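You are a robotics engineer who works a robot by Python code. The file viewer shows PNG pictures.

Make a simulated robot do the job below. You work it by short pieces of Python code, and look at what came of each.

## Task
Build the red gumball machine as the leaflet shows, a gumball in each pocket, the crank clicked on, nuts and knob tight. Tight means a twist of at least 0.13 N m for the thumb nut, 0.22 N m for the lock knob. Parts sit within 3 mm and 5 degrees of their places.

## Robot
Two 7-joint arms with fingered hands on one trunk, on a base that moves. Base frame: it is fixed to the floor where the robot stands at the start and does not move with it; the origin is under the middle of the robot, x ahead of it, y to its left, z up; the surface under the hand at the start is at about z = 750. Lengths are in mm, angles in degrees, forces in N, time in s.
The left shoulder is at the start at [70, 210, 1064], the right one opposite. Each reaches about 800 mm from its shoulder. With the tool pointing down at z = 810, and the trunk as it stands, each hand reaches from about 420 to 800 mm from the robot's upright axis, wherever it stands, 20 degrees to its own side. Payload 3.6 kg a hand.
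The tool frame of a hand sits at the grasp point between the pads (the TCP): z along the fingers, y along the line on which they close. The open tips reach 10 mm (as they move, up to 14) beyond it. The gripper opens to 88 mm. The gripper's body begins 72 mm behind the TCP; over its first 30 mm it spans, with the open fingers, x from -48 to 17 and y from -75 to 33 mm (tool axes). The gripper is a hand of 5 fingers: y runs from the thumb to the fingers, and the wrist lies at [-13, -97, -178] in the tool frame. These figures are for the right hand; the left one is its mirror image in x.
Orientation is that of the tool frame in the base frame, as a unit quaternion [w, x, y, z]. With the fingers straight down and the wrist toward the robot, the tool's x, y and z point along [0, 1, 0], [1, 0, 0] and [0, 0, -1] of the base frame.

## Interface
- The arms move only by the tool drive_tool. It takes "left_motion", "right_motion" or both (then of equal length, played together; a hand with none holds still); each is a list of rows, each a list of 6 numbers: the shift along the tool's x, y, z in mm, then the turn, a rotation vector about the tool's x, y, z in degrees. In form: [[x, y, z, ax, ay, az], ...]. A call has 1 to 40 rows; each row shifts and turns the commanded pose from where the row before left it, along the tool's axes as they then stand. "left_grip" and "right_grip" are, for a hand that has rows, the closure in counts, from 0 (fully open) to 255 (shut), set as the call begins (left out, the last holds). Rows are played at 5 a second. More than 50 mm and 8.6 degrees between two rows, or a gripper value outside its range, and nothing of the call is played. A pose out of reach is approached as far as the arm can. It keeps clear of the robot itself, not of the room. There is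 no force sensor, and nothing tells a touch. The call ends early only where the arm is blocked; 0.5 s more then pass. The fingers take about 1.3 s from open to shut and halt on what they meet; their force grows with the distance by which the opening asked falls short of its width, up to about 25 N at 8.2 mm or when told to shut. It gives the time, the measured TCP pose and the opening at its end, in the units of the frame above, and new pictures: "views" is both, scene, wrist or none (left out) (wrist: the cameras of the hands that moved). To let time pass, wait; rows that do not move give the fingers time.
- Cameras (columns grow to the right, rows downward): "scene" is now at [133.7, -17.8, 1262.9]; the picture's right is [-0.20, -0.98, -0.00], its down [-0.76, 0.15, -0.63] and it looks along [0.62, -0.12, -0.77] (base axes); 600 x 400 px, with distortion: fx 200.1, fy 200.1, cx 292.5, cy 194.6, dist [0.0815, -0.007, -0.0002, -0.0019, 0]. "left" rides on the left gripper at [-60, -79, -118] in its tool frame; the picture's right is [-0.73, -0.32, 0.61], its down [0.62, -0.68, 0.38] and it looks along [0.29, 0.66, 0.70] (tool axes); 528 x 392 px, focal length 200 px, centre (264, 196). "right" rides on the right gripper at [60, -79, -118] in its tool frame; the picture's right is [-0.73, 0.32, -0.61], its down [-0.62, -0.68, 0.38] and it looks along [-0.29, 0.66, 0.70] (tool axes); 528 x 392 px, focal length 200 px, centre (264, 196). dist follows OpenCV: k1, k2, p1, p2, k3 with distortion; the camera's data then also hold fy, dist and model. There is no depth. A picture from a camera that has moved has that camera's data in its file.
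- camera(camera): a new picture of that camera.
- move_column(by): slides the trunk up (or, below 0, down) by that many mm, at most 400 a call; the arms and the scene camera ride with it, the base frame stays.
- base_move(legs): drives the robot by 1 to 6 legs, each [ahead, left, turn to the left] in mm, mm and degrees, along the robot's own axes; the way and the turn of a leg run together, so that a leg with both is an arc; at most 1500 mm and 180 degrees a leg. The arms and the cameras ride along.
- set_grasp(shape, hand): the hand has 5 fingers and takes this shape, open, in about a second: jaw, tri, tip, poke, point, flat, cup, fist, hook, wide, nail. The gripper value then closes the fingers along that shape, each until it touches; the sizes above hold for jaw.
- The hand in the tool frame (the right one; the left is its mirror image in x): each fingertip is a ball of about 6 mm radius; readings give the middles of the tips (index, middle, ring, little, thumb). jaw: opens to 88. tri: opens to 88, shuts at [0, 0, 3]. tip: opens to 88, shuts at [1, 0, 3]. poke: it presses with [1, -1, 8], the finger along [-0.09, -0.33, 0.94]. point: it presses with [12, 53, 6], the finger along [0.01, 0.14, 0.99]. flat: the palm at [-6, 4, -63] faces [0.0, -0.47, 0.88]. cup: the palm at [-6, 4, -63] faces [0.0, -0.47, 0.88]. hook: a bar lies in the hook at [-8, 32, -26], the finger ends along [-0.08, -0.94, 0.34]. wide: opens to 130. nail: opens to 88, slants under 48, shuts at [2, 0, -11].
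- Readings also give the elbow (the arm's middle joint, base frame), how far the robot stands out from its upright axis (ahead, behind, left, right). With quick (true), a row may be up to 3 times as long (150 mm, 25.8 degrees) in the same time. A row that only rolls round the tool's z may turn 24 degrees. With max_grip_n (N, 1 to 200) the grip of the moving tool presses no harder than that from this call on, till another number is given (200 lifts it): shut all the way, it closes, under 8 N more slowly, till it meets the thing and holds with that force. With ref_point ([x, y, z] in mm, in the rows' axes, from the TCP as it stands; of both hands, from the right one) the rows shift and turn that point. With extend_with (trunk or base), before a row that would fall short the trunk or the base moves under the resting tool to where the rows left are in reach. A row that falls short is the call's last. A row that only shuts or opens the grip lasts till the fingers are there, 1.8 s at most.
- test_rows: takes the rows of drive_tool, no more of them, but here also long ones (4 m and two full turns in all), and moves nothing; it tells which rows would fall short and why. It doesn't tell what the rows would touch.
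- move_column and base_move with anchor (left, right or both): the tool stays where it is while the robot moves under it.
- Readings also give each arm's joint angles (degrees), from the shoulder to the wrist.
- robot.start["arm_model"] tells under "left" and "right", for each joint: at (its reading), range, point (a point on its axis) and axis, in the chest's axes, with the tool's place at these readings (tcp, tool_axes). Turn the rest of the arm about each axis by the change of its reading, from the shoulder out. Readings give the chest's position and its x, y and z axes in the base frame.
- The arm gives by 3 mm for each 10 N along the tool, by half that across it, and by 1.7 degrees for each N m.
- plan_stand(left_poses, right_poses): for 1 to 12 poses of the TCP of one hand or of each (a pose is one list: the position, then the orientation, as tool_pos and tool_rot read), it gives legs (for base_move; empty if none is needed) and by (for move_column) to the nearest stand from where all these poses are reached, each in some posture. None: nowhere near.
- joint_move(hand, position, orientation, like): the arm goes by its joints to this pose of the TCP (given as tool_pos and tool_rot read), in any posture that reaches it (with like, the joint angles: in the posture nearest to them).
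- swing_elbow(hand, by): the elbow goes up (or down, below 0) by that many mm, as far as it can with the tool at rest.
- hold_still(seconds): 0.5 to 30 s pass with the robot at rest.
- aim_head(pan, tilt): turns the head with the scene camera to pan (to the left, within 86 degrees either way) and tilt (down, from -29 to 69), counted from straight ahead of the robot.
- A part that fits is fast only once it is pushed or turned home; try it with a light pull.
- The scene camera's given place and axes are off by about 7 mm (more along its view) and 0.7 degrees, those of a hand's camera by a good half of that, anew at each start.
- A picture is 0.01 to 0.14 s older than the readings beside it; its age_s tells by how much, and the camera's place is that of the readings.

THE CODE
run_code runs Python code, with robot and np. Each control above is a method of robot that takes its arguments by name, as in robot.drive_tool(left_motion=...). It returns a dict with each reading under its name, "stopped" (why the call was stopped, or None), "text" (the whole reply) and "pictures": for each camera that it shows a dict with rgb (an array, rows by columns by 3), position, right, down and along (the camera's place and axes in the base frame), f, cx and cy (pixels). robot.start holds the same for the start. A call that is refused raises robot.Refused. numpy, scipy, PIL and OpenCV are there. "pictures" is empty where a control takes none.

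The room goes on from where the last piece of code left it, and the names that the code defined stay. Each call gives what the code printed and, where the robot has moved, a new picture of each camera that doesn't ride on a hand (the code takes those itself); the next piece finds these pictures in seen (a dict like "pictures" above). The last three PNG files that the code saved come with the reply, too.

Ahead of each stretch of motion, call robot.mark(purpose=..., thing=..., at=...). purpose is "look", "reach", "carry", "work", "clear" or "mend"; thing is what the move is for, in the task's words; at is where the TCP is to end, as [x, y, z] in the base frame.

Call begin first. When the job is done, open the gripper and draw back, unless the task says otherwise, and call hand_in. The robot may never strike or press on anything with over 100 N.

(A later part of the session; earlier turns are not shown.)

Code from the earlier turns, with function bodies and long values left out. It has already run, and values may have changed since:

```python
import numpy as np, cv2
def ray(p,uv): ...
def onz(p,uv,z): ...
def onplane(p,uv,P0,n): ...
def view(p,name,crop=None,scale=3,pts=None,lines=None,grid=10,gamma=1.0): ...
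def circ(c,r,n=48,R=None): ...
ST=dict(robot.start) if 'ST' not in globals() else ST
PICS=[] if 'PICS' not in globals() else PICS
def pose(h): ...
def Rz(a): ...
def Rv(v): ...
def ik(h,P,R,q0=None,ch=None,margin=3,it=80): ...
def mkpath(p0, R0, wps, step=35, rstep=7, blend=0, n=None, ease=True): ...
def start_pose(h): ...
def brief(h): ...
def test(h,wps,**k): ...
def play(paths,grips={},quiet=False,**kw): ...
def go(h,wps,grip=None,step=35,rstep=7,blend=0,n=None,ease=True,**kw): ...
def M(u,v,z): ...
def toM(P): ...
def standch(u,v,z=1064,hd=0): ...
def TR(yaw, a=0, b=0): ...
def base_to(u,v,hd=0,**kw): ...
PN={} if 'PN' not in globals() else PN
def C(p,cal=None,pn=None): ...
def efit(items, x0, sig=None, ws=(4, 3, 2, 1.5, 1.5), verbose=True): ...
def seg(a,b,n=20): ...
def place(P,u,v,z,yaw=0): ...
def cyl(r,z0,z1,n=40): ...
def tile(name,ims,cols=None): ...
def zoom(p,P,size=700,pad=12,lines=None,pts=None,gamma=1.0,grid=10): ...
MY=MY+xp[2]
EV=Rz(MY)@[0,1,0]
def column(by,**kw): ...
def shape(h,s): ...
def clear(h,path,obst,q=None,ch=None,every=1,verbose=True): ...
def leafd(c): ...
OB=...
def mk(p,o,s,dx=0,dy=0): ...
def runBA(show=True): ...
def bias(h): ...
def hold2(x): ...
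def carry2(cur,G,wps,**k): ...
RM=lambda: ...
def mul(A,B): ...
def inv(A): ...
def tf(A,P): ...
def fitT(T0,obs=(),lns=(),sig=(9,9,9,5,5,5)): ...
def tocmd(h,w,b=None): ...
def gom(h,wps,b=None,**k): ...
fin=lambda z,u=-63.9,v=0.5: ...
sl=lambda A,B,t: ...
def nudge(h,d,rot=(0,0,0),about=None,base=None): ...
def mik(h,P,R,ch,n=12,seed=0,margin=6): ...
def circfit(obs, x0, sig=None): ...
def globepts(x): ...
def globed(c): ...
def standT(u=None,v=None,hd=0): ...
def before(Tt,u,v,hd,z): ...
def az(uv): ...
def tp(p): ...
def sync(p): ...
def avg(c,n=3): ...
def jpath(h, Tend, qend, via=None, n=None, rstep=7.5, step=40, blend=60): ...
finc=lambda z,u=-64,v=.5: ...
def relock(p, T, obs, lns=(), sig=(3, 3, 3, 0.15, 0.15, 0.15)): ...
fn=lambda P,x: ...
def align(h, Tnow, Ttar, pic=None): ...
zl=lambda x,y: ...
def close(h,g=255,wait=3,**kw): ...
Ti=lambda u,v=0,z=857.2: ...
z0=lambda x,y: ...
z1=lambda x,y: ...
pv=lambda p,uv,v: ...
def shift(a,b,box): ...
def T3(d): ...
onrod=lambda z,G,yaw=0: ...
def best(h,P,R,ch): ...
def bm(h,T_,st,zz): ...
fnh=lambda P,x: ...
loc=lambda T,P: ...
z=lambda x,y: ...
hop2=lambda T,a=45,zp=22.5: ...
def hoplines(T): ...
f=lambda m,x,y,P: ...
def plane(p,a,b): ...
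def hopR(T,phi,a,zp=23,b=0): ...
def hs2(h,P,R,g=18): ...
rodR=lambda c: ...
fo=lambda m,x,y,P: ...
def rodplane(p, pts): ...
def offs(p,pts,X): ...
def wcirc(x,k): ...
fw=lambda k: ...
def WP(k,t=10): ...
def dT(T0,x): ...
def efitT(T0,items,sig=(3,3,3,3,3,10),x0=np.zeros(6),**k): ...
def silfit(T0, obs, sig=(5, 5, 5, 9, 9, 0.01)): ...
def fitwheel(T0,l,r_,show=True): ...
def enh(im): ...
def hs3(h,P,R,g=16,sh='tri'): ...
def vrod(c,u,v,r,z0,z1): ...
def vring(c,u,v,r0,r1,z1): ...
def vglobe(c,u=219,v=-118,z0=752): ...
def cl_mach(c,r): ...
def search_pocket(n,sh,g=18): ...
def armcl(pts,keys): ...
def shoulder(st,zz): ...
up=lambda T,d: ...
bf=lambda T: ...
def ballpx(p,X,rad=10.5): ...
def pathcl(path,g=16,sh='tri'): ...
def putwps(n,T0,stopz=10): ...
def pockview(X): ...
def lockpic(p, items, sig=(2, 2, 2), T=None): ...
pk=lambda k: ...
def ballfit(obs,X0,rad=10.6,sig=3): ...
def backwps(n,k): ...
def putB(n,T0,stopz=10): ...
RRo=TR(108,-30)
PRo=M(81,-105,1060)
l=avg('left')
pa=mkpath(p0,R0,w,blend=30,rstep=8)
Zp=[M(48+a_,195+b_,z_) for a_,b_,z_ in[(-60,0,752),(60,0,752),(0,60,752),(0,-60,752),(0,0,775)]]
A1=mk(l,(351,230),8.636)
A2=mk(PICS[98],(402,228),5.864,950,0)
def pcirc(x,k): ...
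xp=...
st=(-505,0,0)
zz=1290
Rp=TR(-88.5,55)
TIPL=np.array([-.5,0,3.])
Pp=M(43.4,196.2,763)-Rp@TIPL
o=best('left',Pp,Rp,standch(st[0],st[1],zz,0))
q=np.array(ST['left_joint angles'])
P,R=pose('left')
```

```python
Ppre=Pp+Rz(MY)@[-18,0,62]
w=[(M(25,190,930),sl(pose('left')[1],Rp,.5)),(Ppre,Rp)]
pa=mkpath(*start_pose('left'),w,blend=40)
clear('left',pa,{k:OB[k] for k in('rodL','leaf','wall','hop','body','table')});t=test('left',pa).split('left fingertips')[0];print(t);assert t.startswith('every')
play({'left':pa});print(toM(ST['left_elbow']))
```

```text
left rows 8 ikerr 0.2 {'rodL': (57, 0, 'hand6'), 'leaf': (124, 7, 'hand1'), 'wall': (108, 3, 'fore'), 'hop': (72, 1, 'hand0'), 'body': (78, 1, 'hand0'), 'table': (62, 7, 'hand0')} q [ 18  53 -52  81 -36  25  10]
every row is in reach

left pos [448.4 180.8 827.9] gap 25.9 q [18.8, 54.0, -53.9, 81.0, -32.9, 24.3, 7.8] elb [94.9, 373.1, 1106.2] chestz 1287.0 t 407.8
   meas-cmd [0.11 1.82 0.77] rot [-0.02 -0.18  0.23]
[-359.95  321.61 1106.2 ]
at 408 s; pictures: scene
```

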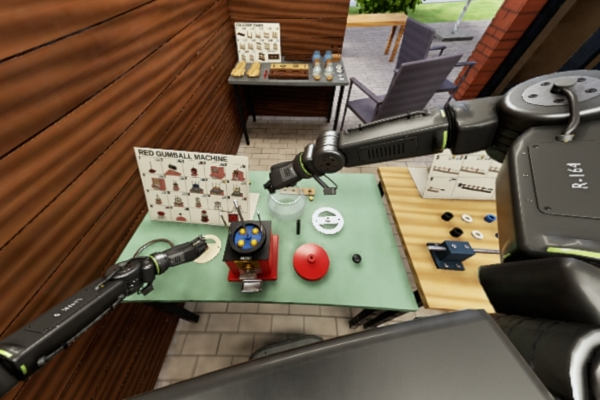

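```python
base_to(-505,-20,0,anchor='both')
shape('left','tip')
for h in('left','right'):print(brief(h),toM(pose(h)[0]),toM(ST[h+'_elbow']))
l=avg('left');r_=avg('right');print(l['id'],r_['id'])
def PP(k):
    return {'rim':circ([0,0,3],57.3,120),'rim0':circ([0,0,0],57.3,120),'hull':cyl(57.3,0,3,80),'hub':circ([0,0,18],12,40),'hub0':circ([0,0,3],12,40),'bore':circ([0,0,18],4.6,24),'L':circ([0,49.2,3],3,20),'R':circ([0,-49.2,3],3,20),'chord':seg([17.3,-35,3],[17.3,35,3],40)}[k]
Tp=(M(43.4,196.2,751.7),Rz(MY+1.55))
Tp1=efitT(Tp,[(l,PP('hull'),'hull','rgb',0),(l,PP('L'),'line','gray',0),(l,PP('R'),'line','gray',0),(l,PP('bore'),'line','gray',0)],sig=(4,4,2,.2,.2,1))
tile('b.png',[zoom(l,Zp,950,8,gamma=1.3,lines=[tf(Tp1,PP(k)) for k in('rim','hub','hub0','bore','L','R')]),view(C(r_),None,None,1.8,gamma=.8)])
```

```text
base at [-502.57  -20.03    0.  ] 0.1489979602243814 None [605.0, 267.0, 506.0, 460.0]
left tip [[0.6, 49.3, 2.0], [7.9, -3.1, -35.6], [22.2, -6.9, -43.8], [31.2, -6.3, -47.7], [-0.9, -48.7, 1.5]] 83.3
left pos [446.3 182.7 828.1] gap 83.3 q [21.9, 50.6, -59.3, 85.7, -33.9, 6.9, 14.2] elb [130.7, 456.0, 1095.4] chestz 1287.4 t 412.4 [ 20.59 199.43 828.1 ] [-340.08  409.7  1095.4 ]
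right pos [ 450.8 -129.4 1059. ] gap 28.5 q [88.8, 40.7, -100.1, 87.3, 120.1, -40.6, -87.6] elb [134.8, -380.8, 1278.8] chestz 1287.4 t 412.4 [  82.68 -106.47 1059.  ] [-181.42 -411.93 1278.8 ]
185 186
fit [ 1.97 -0.39 -0.79  0.12  0.27 -1.27] sd [0.41 0.22 0.26 0.12 0.13 0.58] n,med [(221, 0.13), (9, 0.7), (21, 0.21), (25, 0.44)]
pose [ 45.37 195.81 750.91] [0.13 0.27 0.28]
zoom 185 left origin (286, 162) scale 7.54
at 412 s; pictures: scene, b.png
```

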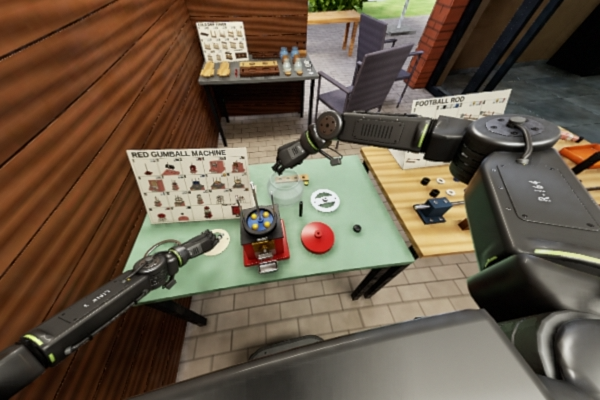

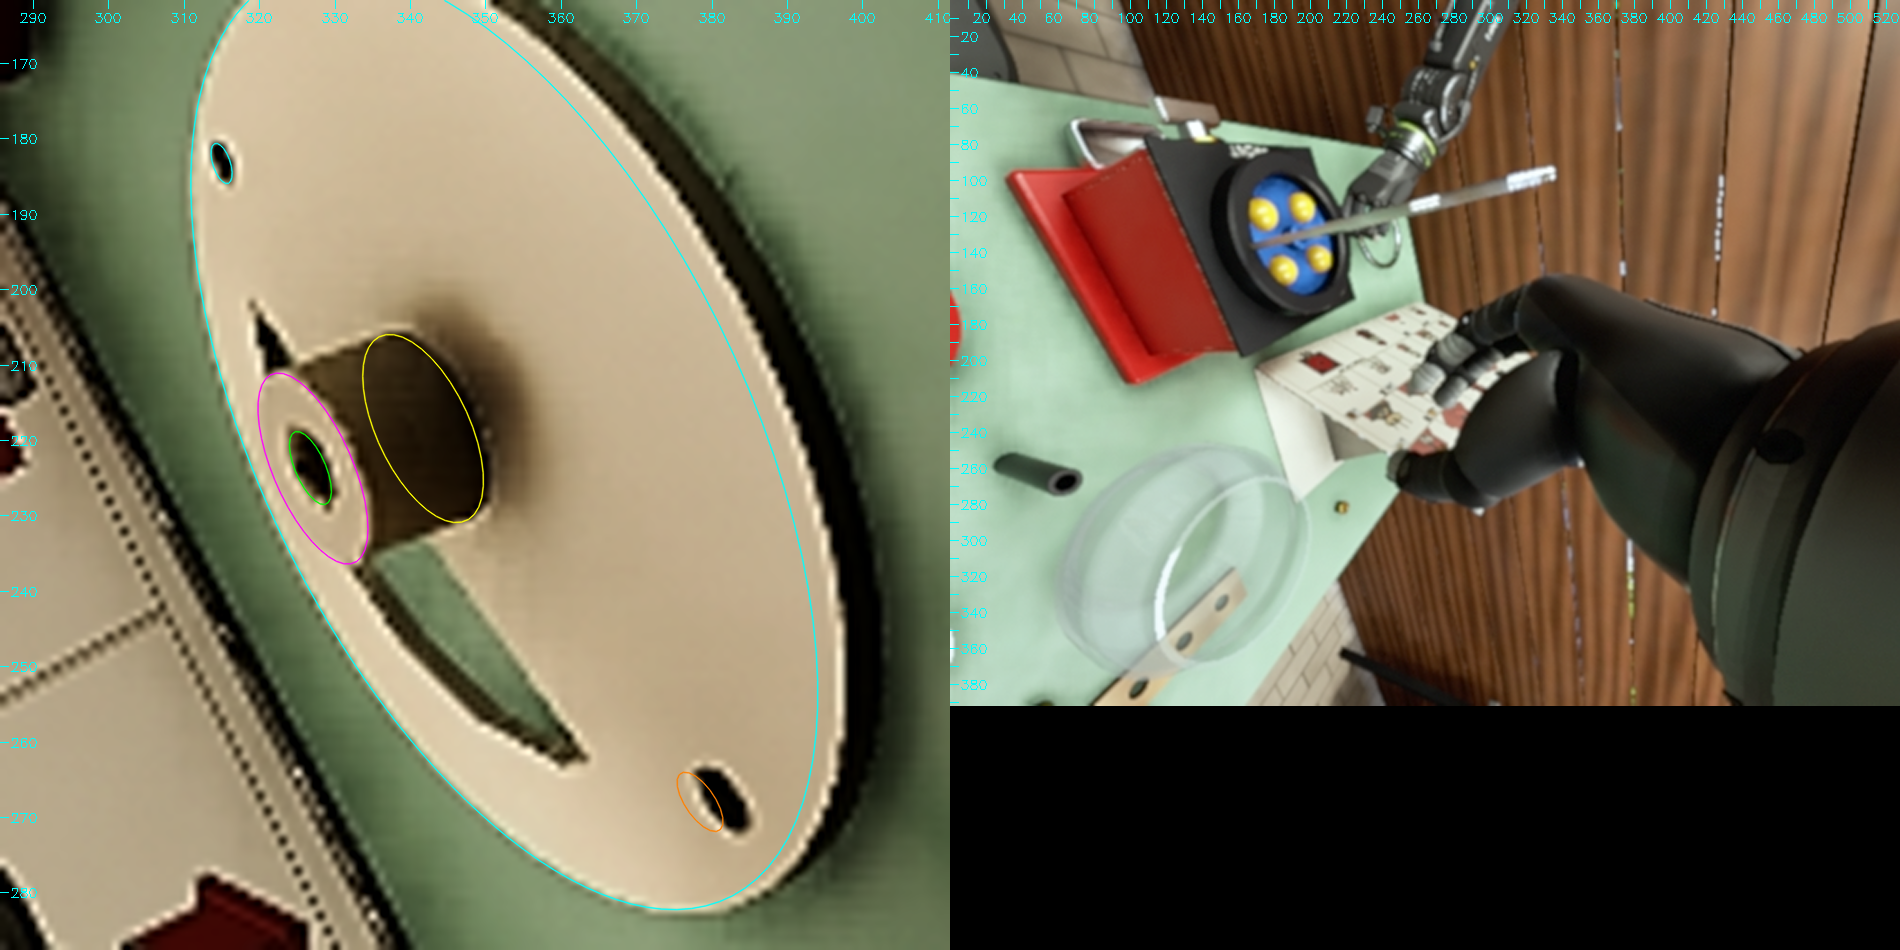

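```python
A1=mk(l,(286,162),7.54)
Tp1=fitT(Tp,[fo(A1,222,162,[0,-49.2,3]),fo(A1,723,800,[0,49.2,3]),fo(A1,312,470,[0,0,18])],sig=(4,4,2,.2,.2,1))
Tp1=efitT(Tp1,[(l,PP('rim'),'line','gray',0),(l,PP('L'),'line','gray',0),(l,PP('R'),'line','gray',0),(l,PP('bore'),'line','gray',0)],sig=(2,2,1,.2,.2,1),ws=(1.5,1.5,1.5))
Pp=tf(Tp1,[0,0,12])-Rp@TIPL
gom('left',[(Pp+Rz(MY)@[-6,0,22],Rp,22),(Pp,Rp,9)],grip=145,blend=12,max_grip_n=8)
l=avg('left');print(l['id'],ST['left_fingertips'],toM(ST['left_elbow']))
tips=tf(tp(l),np.array(ST['left_fingertips']));print(loc(Tp1,tips[[0,4]]))
tile('a.png',[view(C(l),None,(190,130,350,330),4.8,gamma=1,lines=[tf(Tp1,PP(k)) for k in('rim','hub','L','R')]),view(C(l),None,(190,130,350,330),4.8,gamma=.7)])
```

```text
pnl [-1.09  1.21  0.01 -0.02  0.    0.17] sd [0.84 0.38 0.5  0.1  0.1  0.4 ] 
 res [ 0.04  0.2  -0.38  0.28  0.41 -0.51]
fit [-0.03 -0.16 -0.22 -0.14 -0.23  0.04] sd [0.38 0.18 0.24 0.14 0.14 0.4 ] n,med [(121, 0.19), (21, 0.07), (21, 0.07), (25, 0.57)]
pose [ 42.28 197.24 751.49] [-0.16 -0.22  1.76]
left pos [464.5 177.3 764.7] gap 37.1 q [19.1, 36.7, -50.0, 64.4, -34.7, 18.9, 3.4] elb [125.9, 397.3, 1048.8] chestz 1287.4 t 414.1
   meas-cmd [-0.54  0.37 -0.92] rot [-0.25  0.19 -0.04]
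187 [[0.6, 25.0, 2.7], [8.1, -3.1, -40.0], [20.8, -6.0, -47.5], [31.1, -6.8, -52.3], [0.9, -25.2, 3.0]] [-333.95  351.12 1048.8 ]
[[ -0.2  -24.52  12.57]
 [  0.45  25.68  12.64]]
at 414 s; pictures: scene, a.png
```

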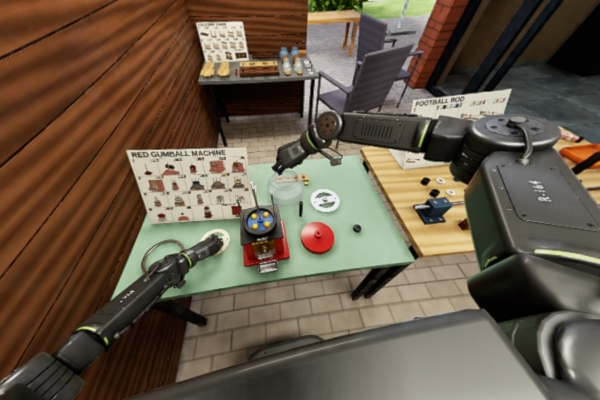

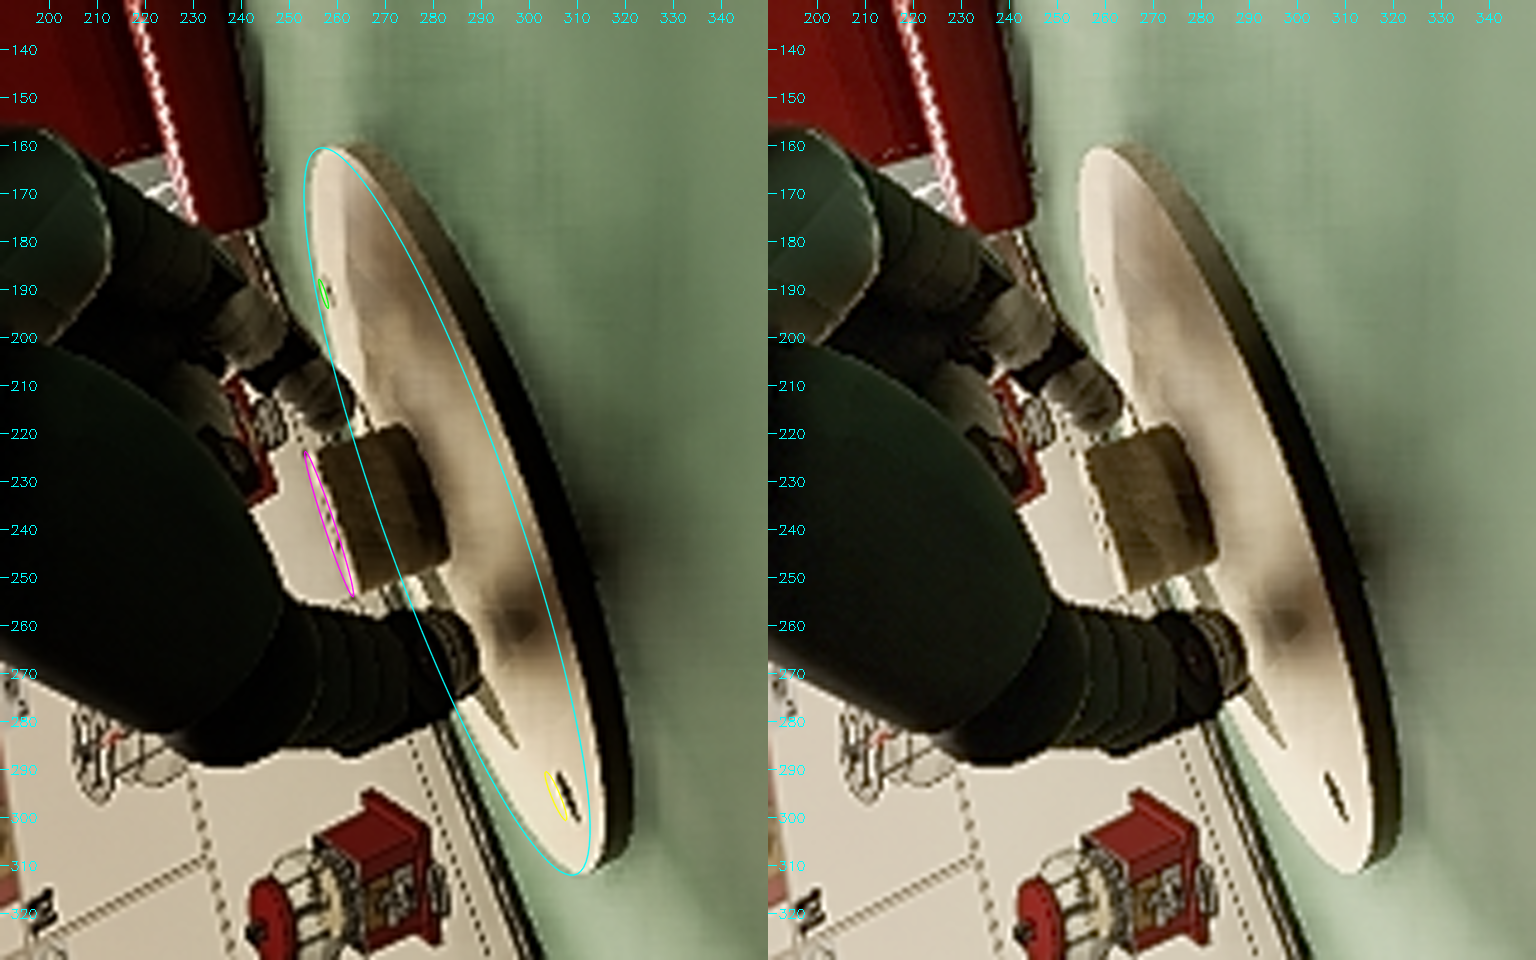

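```python
A1=mk(l,(190,130),4.8)
Tp2=fitT(Tp1,[fo(A1,329,293,[0,-49.2,3]),fo(A1,569,796,[0,49.2,3])],sig=(1,1,2,.2,.2,.3))
T=nudge('left',[0,0,-2.5]);play({'left':[T,T]},quiet=True)
close('left',wait=1)
l0_=avg('left')
robot.mark(purpose='carry',thing='brush plate',at=[float(x) for x in M(0,0,942)])
go('left',[nudge('left',[0,0,25])+(10,)])
l=avg('left');print(l['id'],ST['left_fingertips'])
tile('a.png',[view(C(p),None,(190,130,350,330),4.8,gamma=1) for p in(l0_,l)])
```

```text
pnl [-0.03  0.51 -1.35 -0.03 -0.   -0.  ] sd [0.43 0.25 0.27 0.1  0.1  0.15] 
 res [ 0.26  0.   -0.47 -0.15]
left pos [464.8 178.2 762.3] gap 18.1 q [19.0, 36.2, -49.6, 63.7, -34.7, 19.1, 2.9] elb [126.9, 396.1, 1047.8] chestz 1287.4 t 416.4
   meas-cmd [-0.24  1.27 -0.82] rot [-0.04  0.18  0.07]
[[0.4, 15.5, 4.1], [8.4, -3.4, -45.0], [19.7, -6.0, -49.4], [29.8, -7.6, -54.9], [0.1, -17.1, 4.2]]
left pos [463.8 177.5 787.8] gap 17.9 q [20.5, 41.3, -53.6, 71.5, -34.8, 14.7, 8.2] elb [131.9, 420.0, 1064.2] chestz 1287.4 t 417.9
   meas-cmd [-1.24  0.57 -0.32] rot [-0.04  0.18  0.07]
189 [[0.4, 15.5, 4.1], [8.4, -3.4, -45.0], [21.3, -4.7, -52.3], [31.1, -5.9, -55.5], [0.1, -17.1, 4.2]]
at 418 s; pictures: scene, a.png
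```

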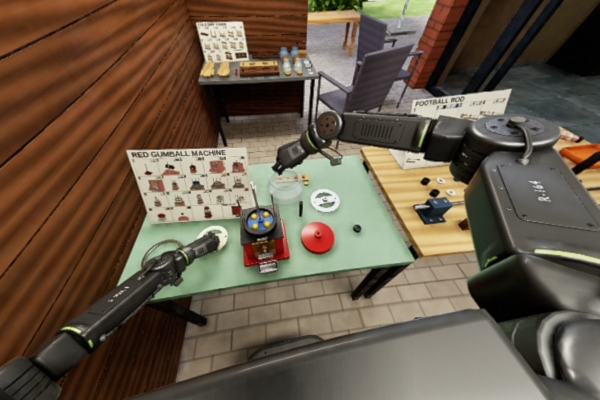

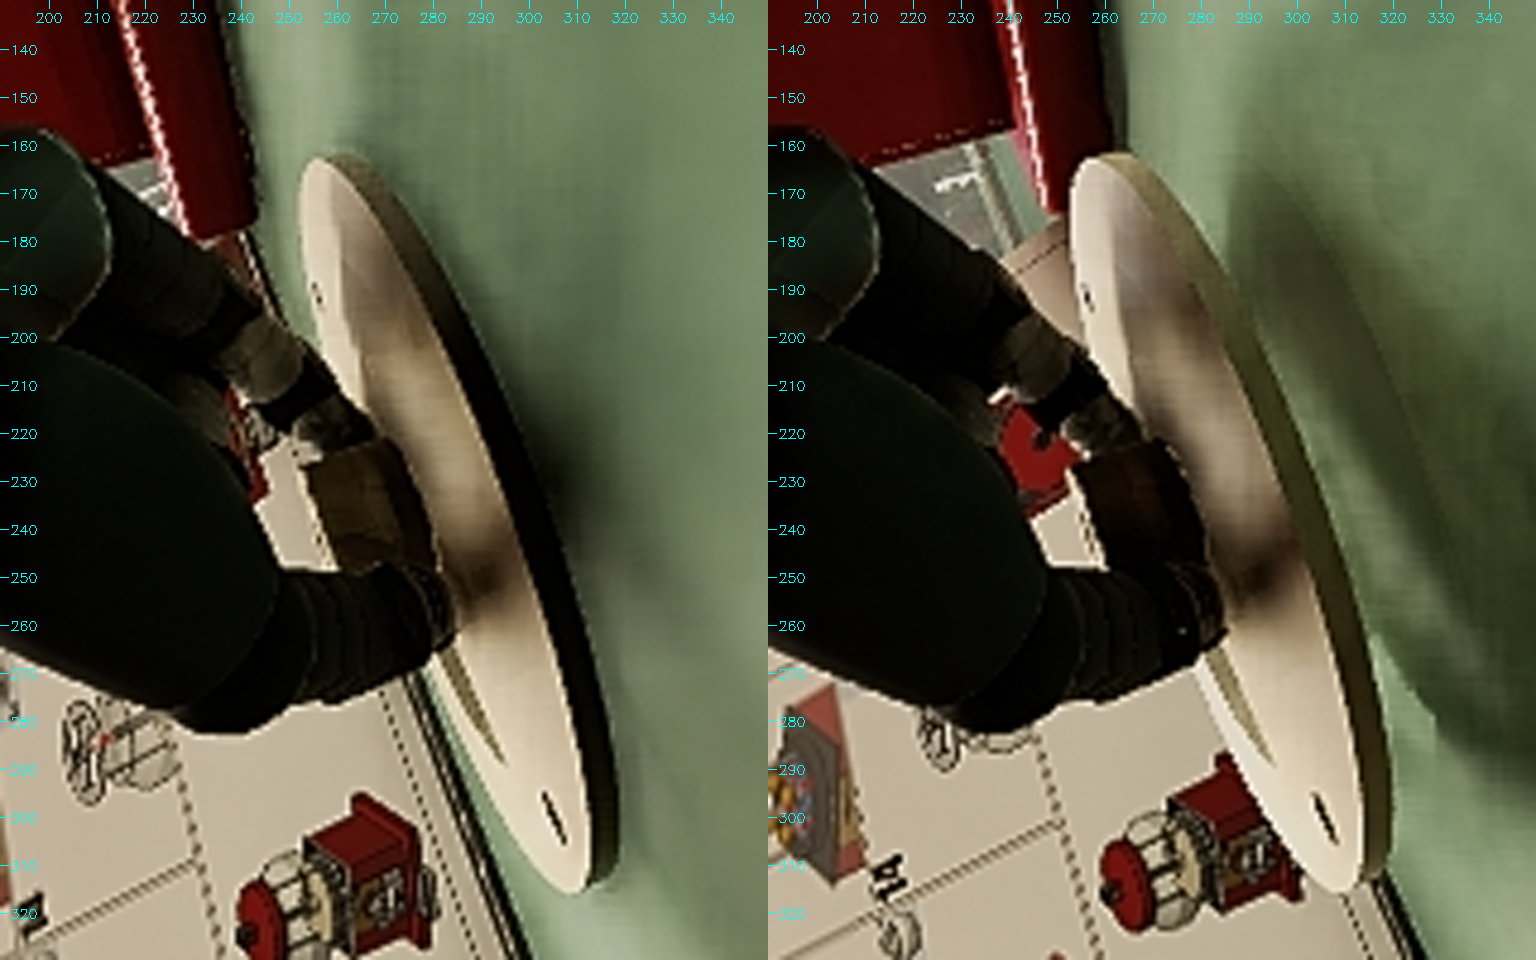

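```python
def fitplateL(T0,l,ws=(2,1.5,1.5)):
    return efitT(T0,[(l,PP('rim'),'line','gray',0,lambda uv:(uv[:,1]<190)|(uv[:,1]>285)|(uv[:,0]>268+(uv[:,1]-190)*.25)),(l,PP('L'),'line','gray',0)],sig=(2,2,2,2,2,2),ws=ws)
A1=mk(l,(190,130),4.8,768,0)
T0=(Tp2[0]+[0,0,25.5],Tp2[1])
T0=fitT(T0,[fo(A1,1088,297,[0,-49.2,3]),fo(A1,1325,817,[0,49.2,3])],sig=(2,2,2,1,1,2))
Tn=fitplateL(T0,l);GP=mul(inv(Tn),tp(l));print(GP[0])
p0,R0=start_pose('left')
top_=mul((M(-.5,-.3,1116),Rz(MY)),GP)
wl=[(M(25,175,1010),top_[1],36),(top_[0]+Rz(MY)@[0,95,14],top_[1],34),(top_[0],top_[1],16)]
pa=mkpath(p0,R0,wl,blend=45)
print([np.round(toM(P)) for P,R in pa][6:])
clear('left',pa,{k:OB[k] for k in('rodL','rod','leaf','wall','hop')});t=test('left',pa+[(top_[0]-[0,0,190],top_[1])]).split('left fingertips')[0];print(t);assert t.startswith('every')
play({'left':pa})
l=avg('left');r_=avg('right');print(l['id'],r_['id'],ST['left_fingertips'])
Tn=mul(tp(l),inv(GP));Tn=fitplateL(Tn,l)
Z=[M(0,0,1060),M(0,0,1140),M(60,0,1118),M(-60,0,1118),M(0,60,1118),M(0,-60,1118)]
tile('a.png',[zoom(p,Z,950,8,gamma=.9,lines=[tf(Tn,PP(k)) for k in('rim','L','R')]) for p in(l,r_)])
```

```text
pnl [-0.59  1.43 -1.52 -0.08 -0.01 -0.97] sd [0.81 0.34 0.3  0.29 0.5  0.69] 
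 res [-0.06  0.3  -0.25 -0.22]
fit [ 0.82 -0.21  0.04 -0.28 -1.26 -0.65] sd [0.45 0.23 0.14 0.16 0.18 1.02] n,med [(79, 0.09), (15, 0.12)]
pose [ 42.49 198.97 774.16] [-0.56 -1.49  0.13]
[-2.93 -1.53 12.59]
[array([  25.,  173., 1001.]), array([  20.,  161., 1031.]), array([  14.,  144., 1060.]), array([   8.,  127., 1087.]), array([   3.,  112., 1111.]), array([   0.,  100., 1124.]), array([  -2.,   84., 1133.]), array([  -3.,   67., 1137.]), array([  -3.,   48., 1136.]), array([  -3.,   32., 1134.]), array([  -3.,   17., 1131.]), array([  -3.,    3., 1129.]), array([  -3.,   -2., 1129.])]
left rows 19 ikerr 0.3 {'rodL': (37, 9, 'hand0'), 'rod': (10, 15, 'hand0'), 'leaf': (96, 0, 'hand1'), 'wall': (21, 6, 'fore'), 'hop': (73, 3, 'hand0')} q [ 112   36 -123  129   18  -40   30]
every row is in reach

left pos [ 385.5   -8.8 1129.1] gap 17.9 q [107.4, 39.2, -117.8, 129.6, 20.0, -41.5, 23.6] elb [270.1, 382.6, 1351.1] chestz 1289.3 t 422.1
   meas-cmd [-0.01  1.85  0.51] rot [ 0.12 -0.1  -0.21]
190 191 [[0.4, 15.5, 4.1], [7.3, -3.0, -47.5], [20.7, -4.5, -53.5], [29.9, -4.6, -57.4], [0.0, -17.2, 2.0]]
fit [ 1.59 -0.05  0.26 -0.41 -1.93  1.73] sd [0.46 0.23 0.15 0.17 0.19 0.89] n,med [(82, 0.11), (18, 0.15)]
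pose [   0.4     1.35 1117.2 ] [-0.29 -1.92  1.6 ]
zoom 190 left origin (219, 170) scale 6.25
zoom 191 right origin (251, 1) scale 5.793
at 422 s; pictures: scene, a.png
```

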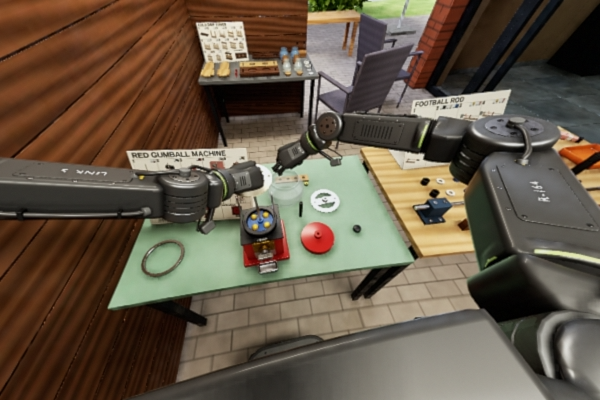

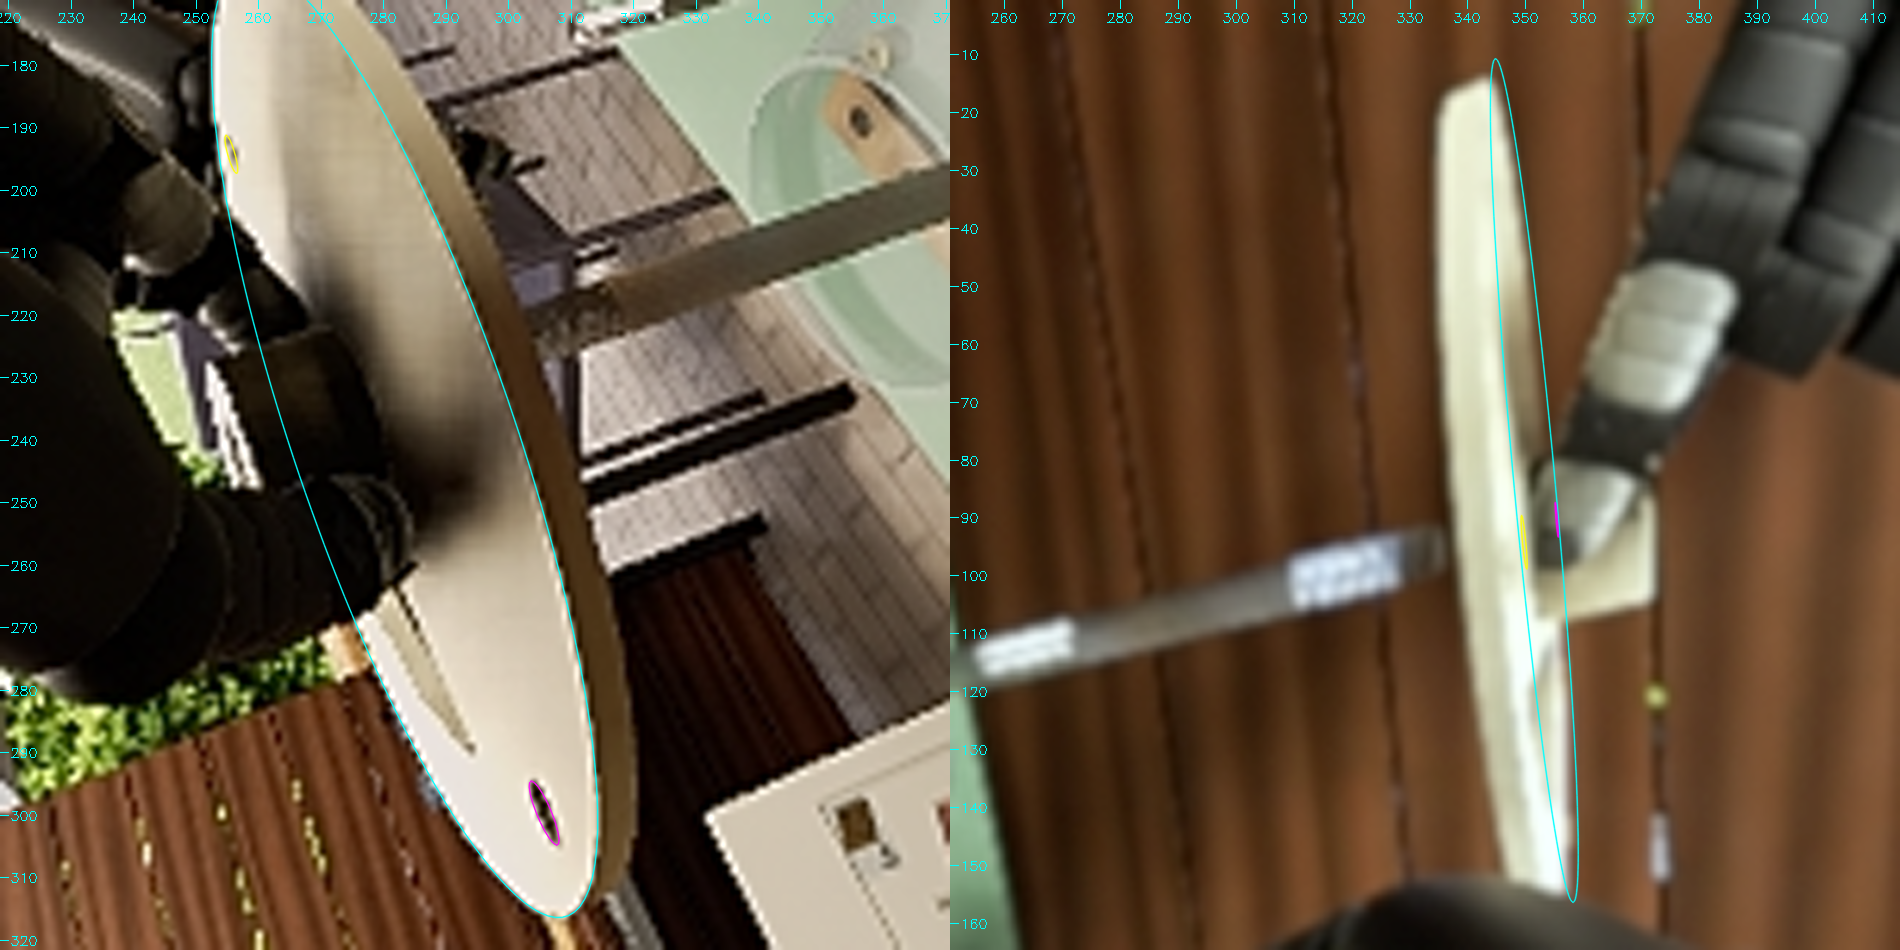

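```python
L_=mk(l,(219,170),6.25);R_=mk(r_,(251,1),5.793,950,0)
Tb_=silfit(Tn,[(r_,cyl(57.3,-1,3,80),[R_(*q)[1] for q in[(1460,87),(1482,77),(1438,300),(1462,580),(1490,790)]]),(r_,cyl(12,3,18),[R_(*q)[1] for q in[(1580,617),(1645,603),(1655,560)]])],sig=(5,2,5,.5,1,.01))
RODR=[R_(1430,548)[1],R_(1295,583)[1],R_(1100,630)[1]]
nl,el=offs(l,[L_(560,332)[1],L_(700,280)[1],L_(930,203)[1]],Tn[0])
nr,er=offs(r_,RODR,Tb_[0])
off=np.linalg.solve(np.array([nl[:2],nr[:2]]),[el[:2].mean(),er[:2].mean()]);print('hole - rod',off)
print('rod top',toM(onplane(C(r_),R_(1443,545)[1],M(0,0,0),EV)),'tie rod top',toM(onplane(C(r_),R_(1074,637)[1],M(0,-49,0),EV)))
```

```text
pose [   2.32   -0.46 1115.64] [ 0.14 -1.78  1.59] res [0.2 0.1 0.4 0.4 0.7 0.1 0.4 1.6]
left offset [1.35 1.75 1.37] normal [0.49 0.87 0.  ]
right offset [-3.24 -3.15 -3.58] normal [-1.   -0.01  0.  ]
hole - rod [ 3.19 -0.01]
rod top [  -0.89    0.   1105.68] tie rod top [  -0.45  -49.   1061.24]
at 422 s; pictures: none, as the robot has not moved
```

```python
Tt=(Tn[0]+Rz(MY)@[-3.1,0,-5.5],Rz(MY))
go('left',[align('left',Tn,Tt,l)+(3,)],rstep=1.5)
GP=mul(inv(Tn),tp(l));r0_=r_
l=avg('left');r_=avg('right');print(l['id'],r_['id'],ST['left_fingertips'])
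Tn=mul(tp(l),inv(GP));Tn=fitplateL(Tn,l)
tile('a.png',[view(C(l),None,(219,170,371,322),6.25,gamma=.9,lines=[tf(Tn,PP(k)) for k in('rim','L','R')]),view(C(r_),None,(251,1,415,165),5.793)])
```

```text
left pos [ 382.5   -9.  1123.8] gap 17.0 q [108.2, 39.2, -118.8, 128.8, 22.3, -38.2, 22.2] elb [268.4, 382.2, 1354.5] chestz 1289.3 t 423.4
   meas-cmd [-0.27  1.02  0.53] rot [ 0.09 -0.02 -0.3 ]
192 193 [[0.4, 15.5, 4.1], [7.3, -2.9, -46.0], [20.6, -3.8, -52.4], [30.9, -6.6, -56.5], [1.0, -17.5, 2.7]]
fit [ 0.7   0.01  0.36  1.65 -0.32 -0.92] sd [0.47 0.24 0.16 0.18 0.19 0.94] n,med [(79, 0.09), (20, 0.1)]
pose [  -1.86    0.11 1110.6 ] [ 1.72 -0.29 -1.04]
at 423 s; pictures: scene, a.png
```

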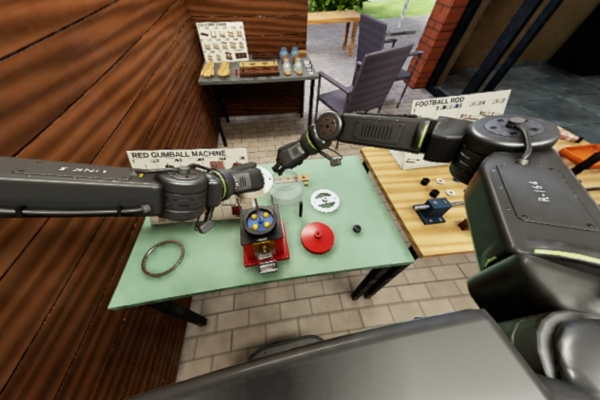

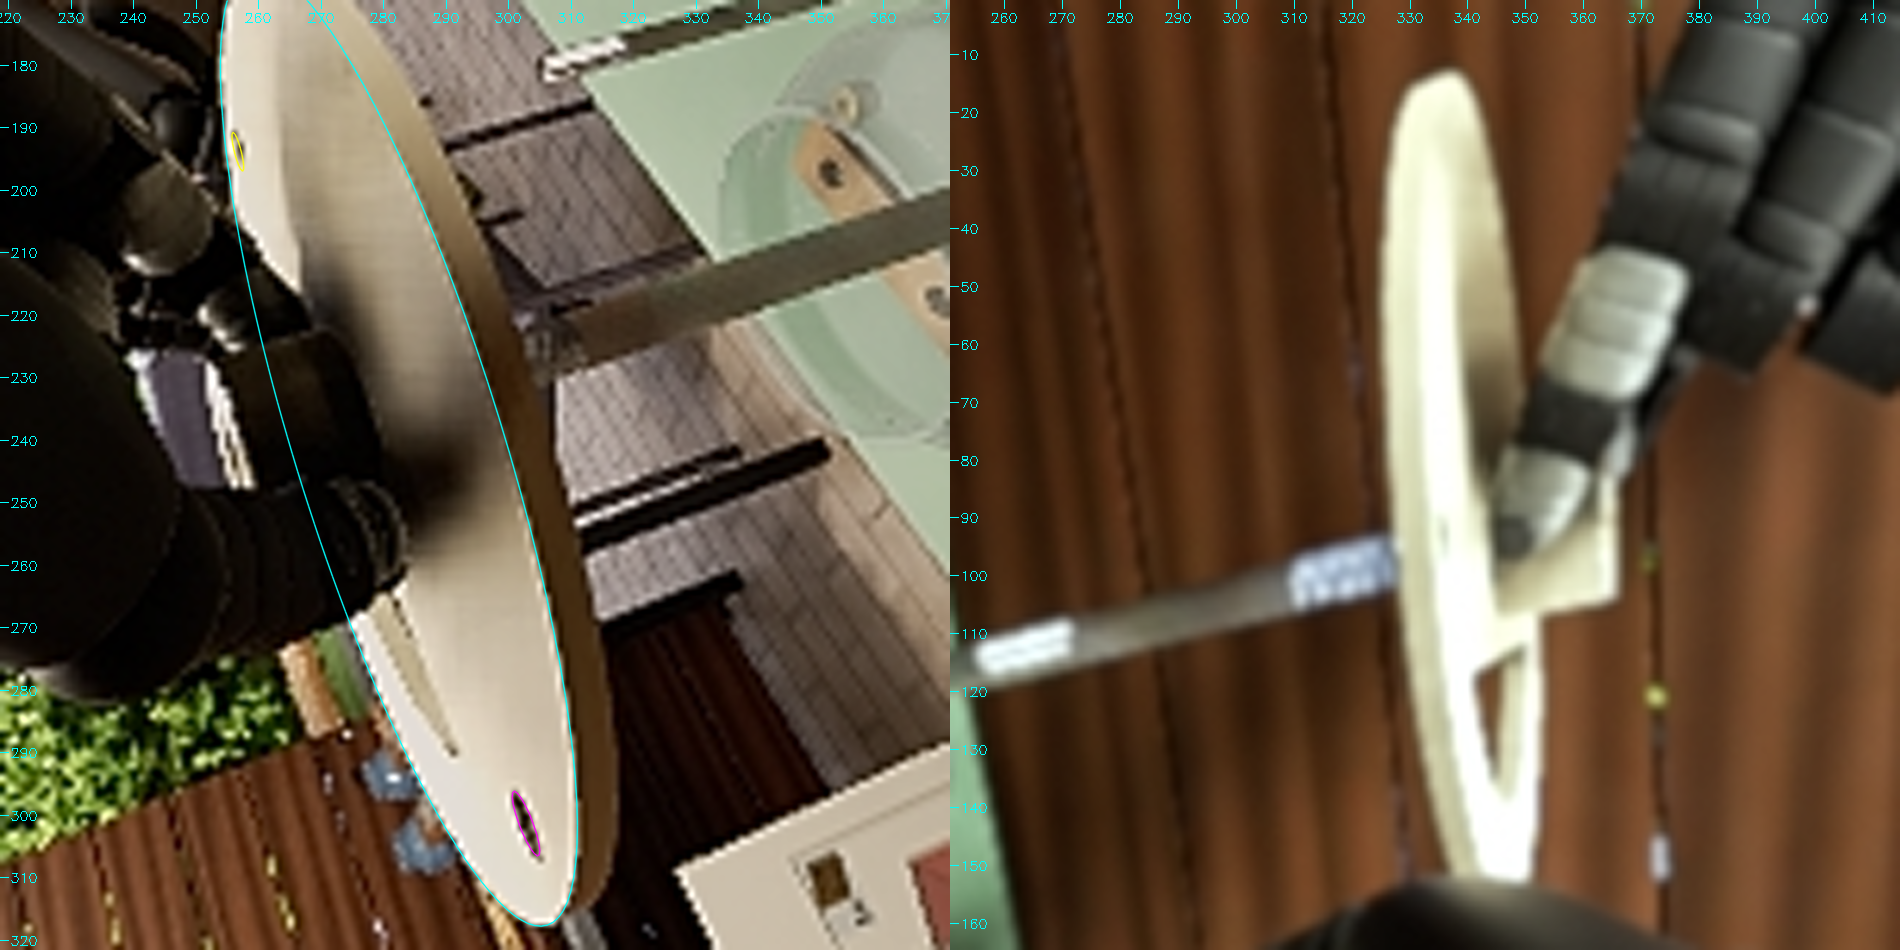

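```python
L_=mk(l,(219,170),6.25);R_=mk(r_,(251,1),5.793,950,0)
Tb_=silfit(Tn,[(r_,cyl(57.3,-1,3,80),[R_(*q)[1] for q in[(1420,78),(1450,70),(1381,300),(1400,580),(1435,800),(1505,220),(1540,690)]]),(r_,cyl(12,3,18),[R_(*q)[1] for q in[(1540,615),(1605,602),(1618,560)]])],sig=(5,2,5,.5,1,.01))
nl,el=offs(l,[L_(560,348)[1],L_(700,300)[1],L_(930,222)[1]],Tn[0])
nr,er=offs(r_,RODR,Tb_[0])
off=np.linalg.solve(np.array([nl[:2],nr[:2]]),[el[:2].mean(),er[:2].mean()]);print('hole - rod',off)
```

```text
pose [   1.38   -0.9  1111.51] [ 2.2  -0.15 -1.05] res [ 0.4 -0.4  0.7  0.3  0.1  0.6 -0.2  0.   0.2  1.1]
left offset [0.09 0.18 0.24] normal [0.51 0.86 0.  ]
right offset [-1.3  -1.19 -1.58] normal [-1.   -0.02  0.  ]
hole - rod [ 1.25 -0.58]
at 423 s; pictures: none, as the robot has not moved
```

```python
Q=Rz(MY)@Rv([0.4,0,-1])
T1=align('left',Tn,(Tn[0]+Rz(MY)@[-1.2,0.6,-3],Q),l);T2=(T1[0]-[0,0,12],T1[1])
go('left',[T1+(2,),T2+(3.5,)],rstep=1.5)
GP=mul(inv(Tn),tp(l));l0_=l
l=avg('left');r_=avg('right');print(l['id'],r_['id'],ST['left_fingertips'])
Tn=mul(tp(l),inv(GP));Tn=fitplateL(Tn,l)
tile('a.png',[view(C(l),None,(219,170,371,322),6.25,gamma=.9,lines=[tf(Tn,PP(k)) for k in('rim','L','R')]),view(C(r_),None,(251,1,415,165),5.793)])
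```

```text
left pos [ 381.1   -7.7 1108.7] gap 16.2 q [104.2, 40.4, -117.9, 128.6, 18.3, -37.9, 23.3] elb [272.1, 387.9, 1336.1] chestz 1289.3 t 425.1
   meas-cmd [-0.69  1.32  0.38] rot [-0.15  0.13 -0.31]
194 195 [[0.4, 15.5, 4.1], [7.3, -2.9, -46.0], [20.6, -3.8, -52.4], [30.9, -6.6, -56.5], [0.3, -15.5, 3.7]]
fit [ 0.17 -0.28 -0.33 -0.79 -0.47  0.01] sd [0.47 0.24 0.15 0.18 0.18 0.87] n,med [(78, 0.09), (20, 0.17)]
pose [  -1.63    1.22 1095.87] [-0.66 -0.41 -1.  ]
at 425 s; pictures: scene, a.png
```

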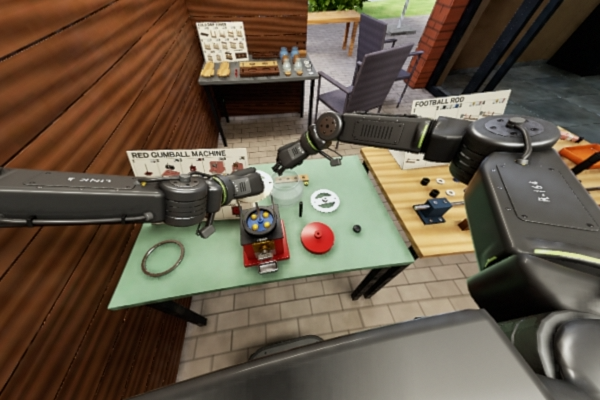

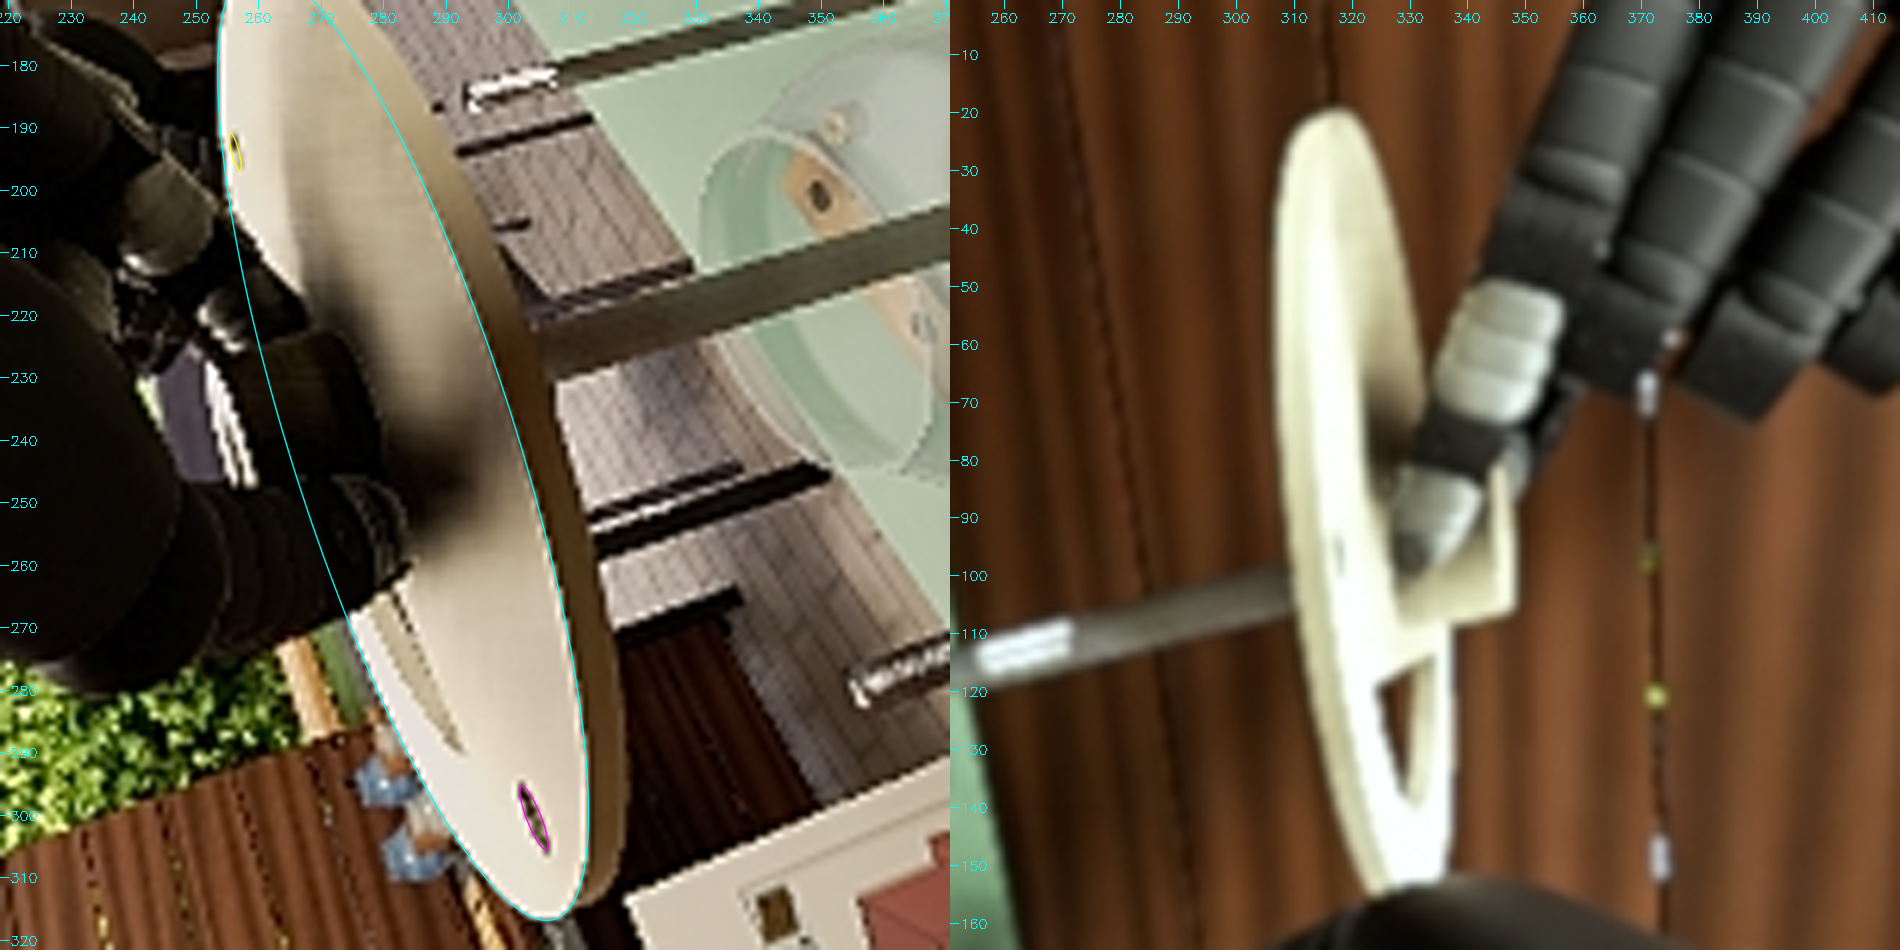

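```python
def holeoff(p,hole_uv,rod_uvs,Xguess):
    c=C(p);d=ray(c,np.array(hole_uv,float));d=d[1] if isinstance(d,tuple) else d;d=d/np.linalg.norm(d)
    X=c['position']+d*((Xguess-c['position'])@d);return offs(p,rod_uvs,X)
L_=mk(l,(219,170),6.25);R_=mk(r_,(251,1),5.793,950,0)
holeoff(l,L_(534,818)[1],[L_(862,691)[1],L_(940,669)[1]],tf(Tn,[0,49,3]))
holeoff(l,L_(234,151)[1],[L_(474,97)[1],L_(555,76)[1],L_(800,12)[1]],tf(Tn,[0,-49,3]))
holeoff(r_,R_(1337,556)[1],[R_(1068,638)[1],R_(982,658)[1]],tf(Tn,[0,-49,3]))
offs(l,[L_(570,347)[1],L_(700,307)[1],L_(930,236)[1]],Tn[0])
```

```text
left offset [-0.03 -0.76] normal [0.22 0.98 0.  ]
left offset [-1.07 -1.03 -0.8 ] normal [0.69 0.72 0.  ]
right offset [1.54 1.29] normal [-1.   -0.02  0.  ]
left offset [0.4  0.43 0.54] normal [0.51 0.86 0.  ]
at 425 s; pictures: none, as the robot has not moved
```

```python
T1=nudge('left',[0,-0.3,-29],(0.5,0.4,1.5),about=Tn[0])
go('left',[T1+(8,)])
GP=mul(inv(Tn),tp(l))
l=avg('left');r_=avg('right');print(l['id'],r_['id'],ST['left_fingertips'])
Tn=mul(tp(l),inv(GP));Tn=fitplateL(Tn,l)
tile('a.png',[view(C(l),None,(219,170,371,322),6.25,gamma=.9,lines=[tf(Tn,PP(k)) for k in('rim',)]),view(C(r_),None,(200,30,364,194),5.793,gamma=1.5)])
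```

```text
left pos [ 381.2   -8.8 1079. ] gap 16.1 q [98.1, 39.3, -117.2, 127.1, 13.1, -40.9, 24.6] elb [276.2, 379.4, 1313.2] chestz 1289.3 t 426.9
   meas-cmd [-0.6   0.77 -0.35] rot [-0.07 -0.17 -0.23]
196 197 [[0.4, 15.5, 4.1], [7.3, -2.9, -46.0], [20.6, -3.8, -52.4], [30.9, -6.6, -56.5], [0.3, -15.5, 3.7]]
fit [ 0.11 -0.04 -0.01 -0.08  0.31  0.  ] sd [0.5  0.25 0.16 0.19 0.19 0.91] n,med [(76, 0.11), (19, 0.13)]
pose [  -2.38    0.32 1067.08] [-0.24  0.07  0.45]
at 427 s; pictures: scene, a.png
```

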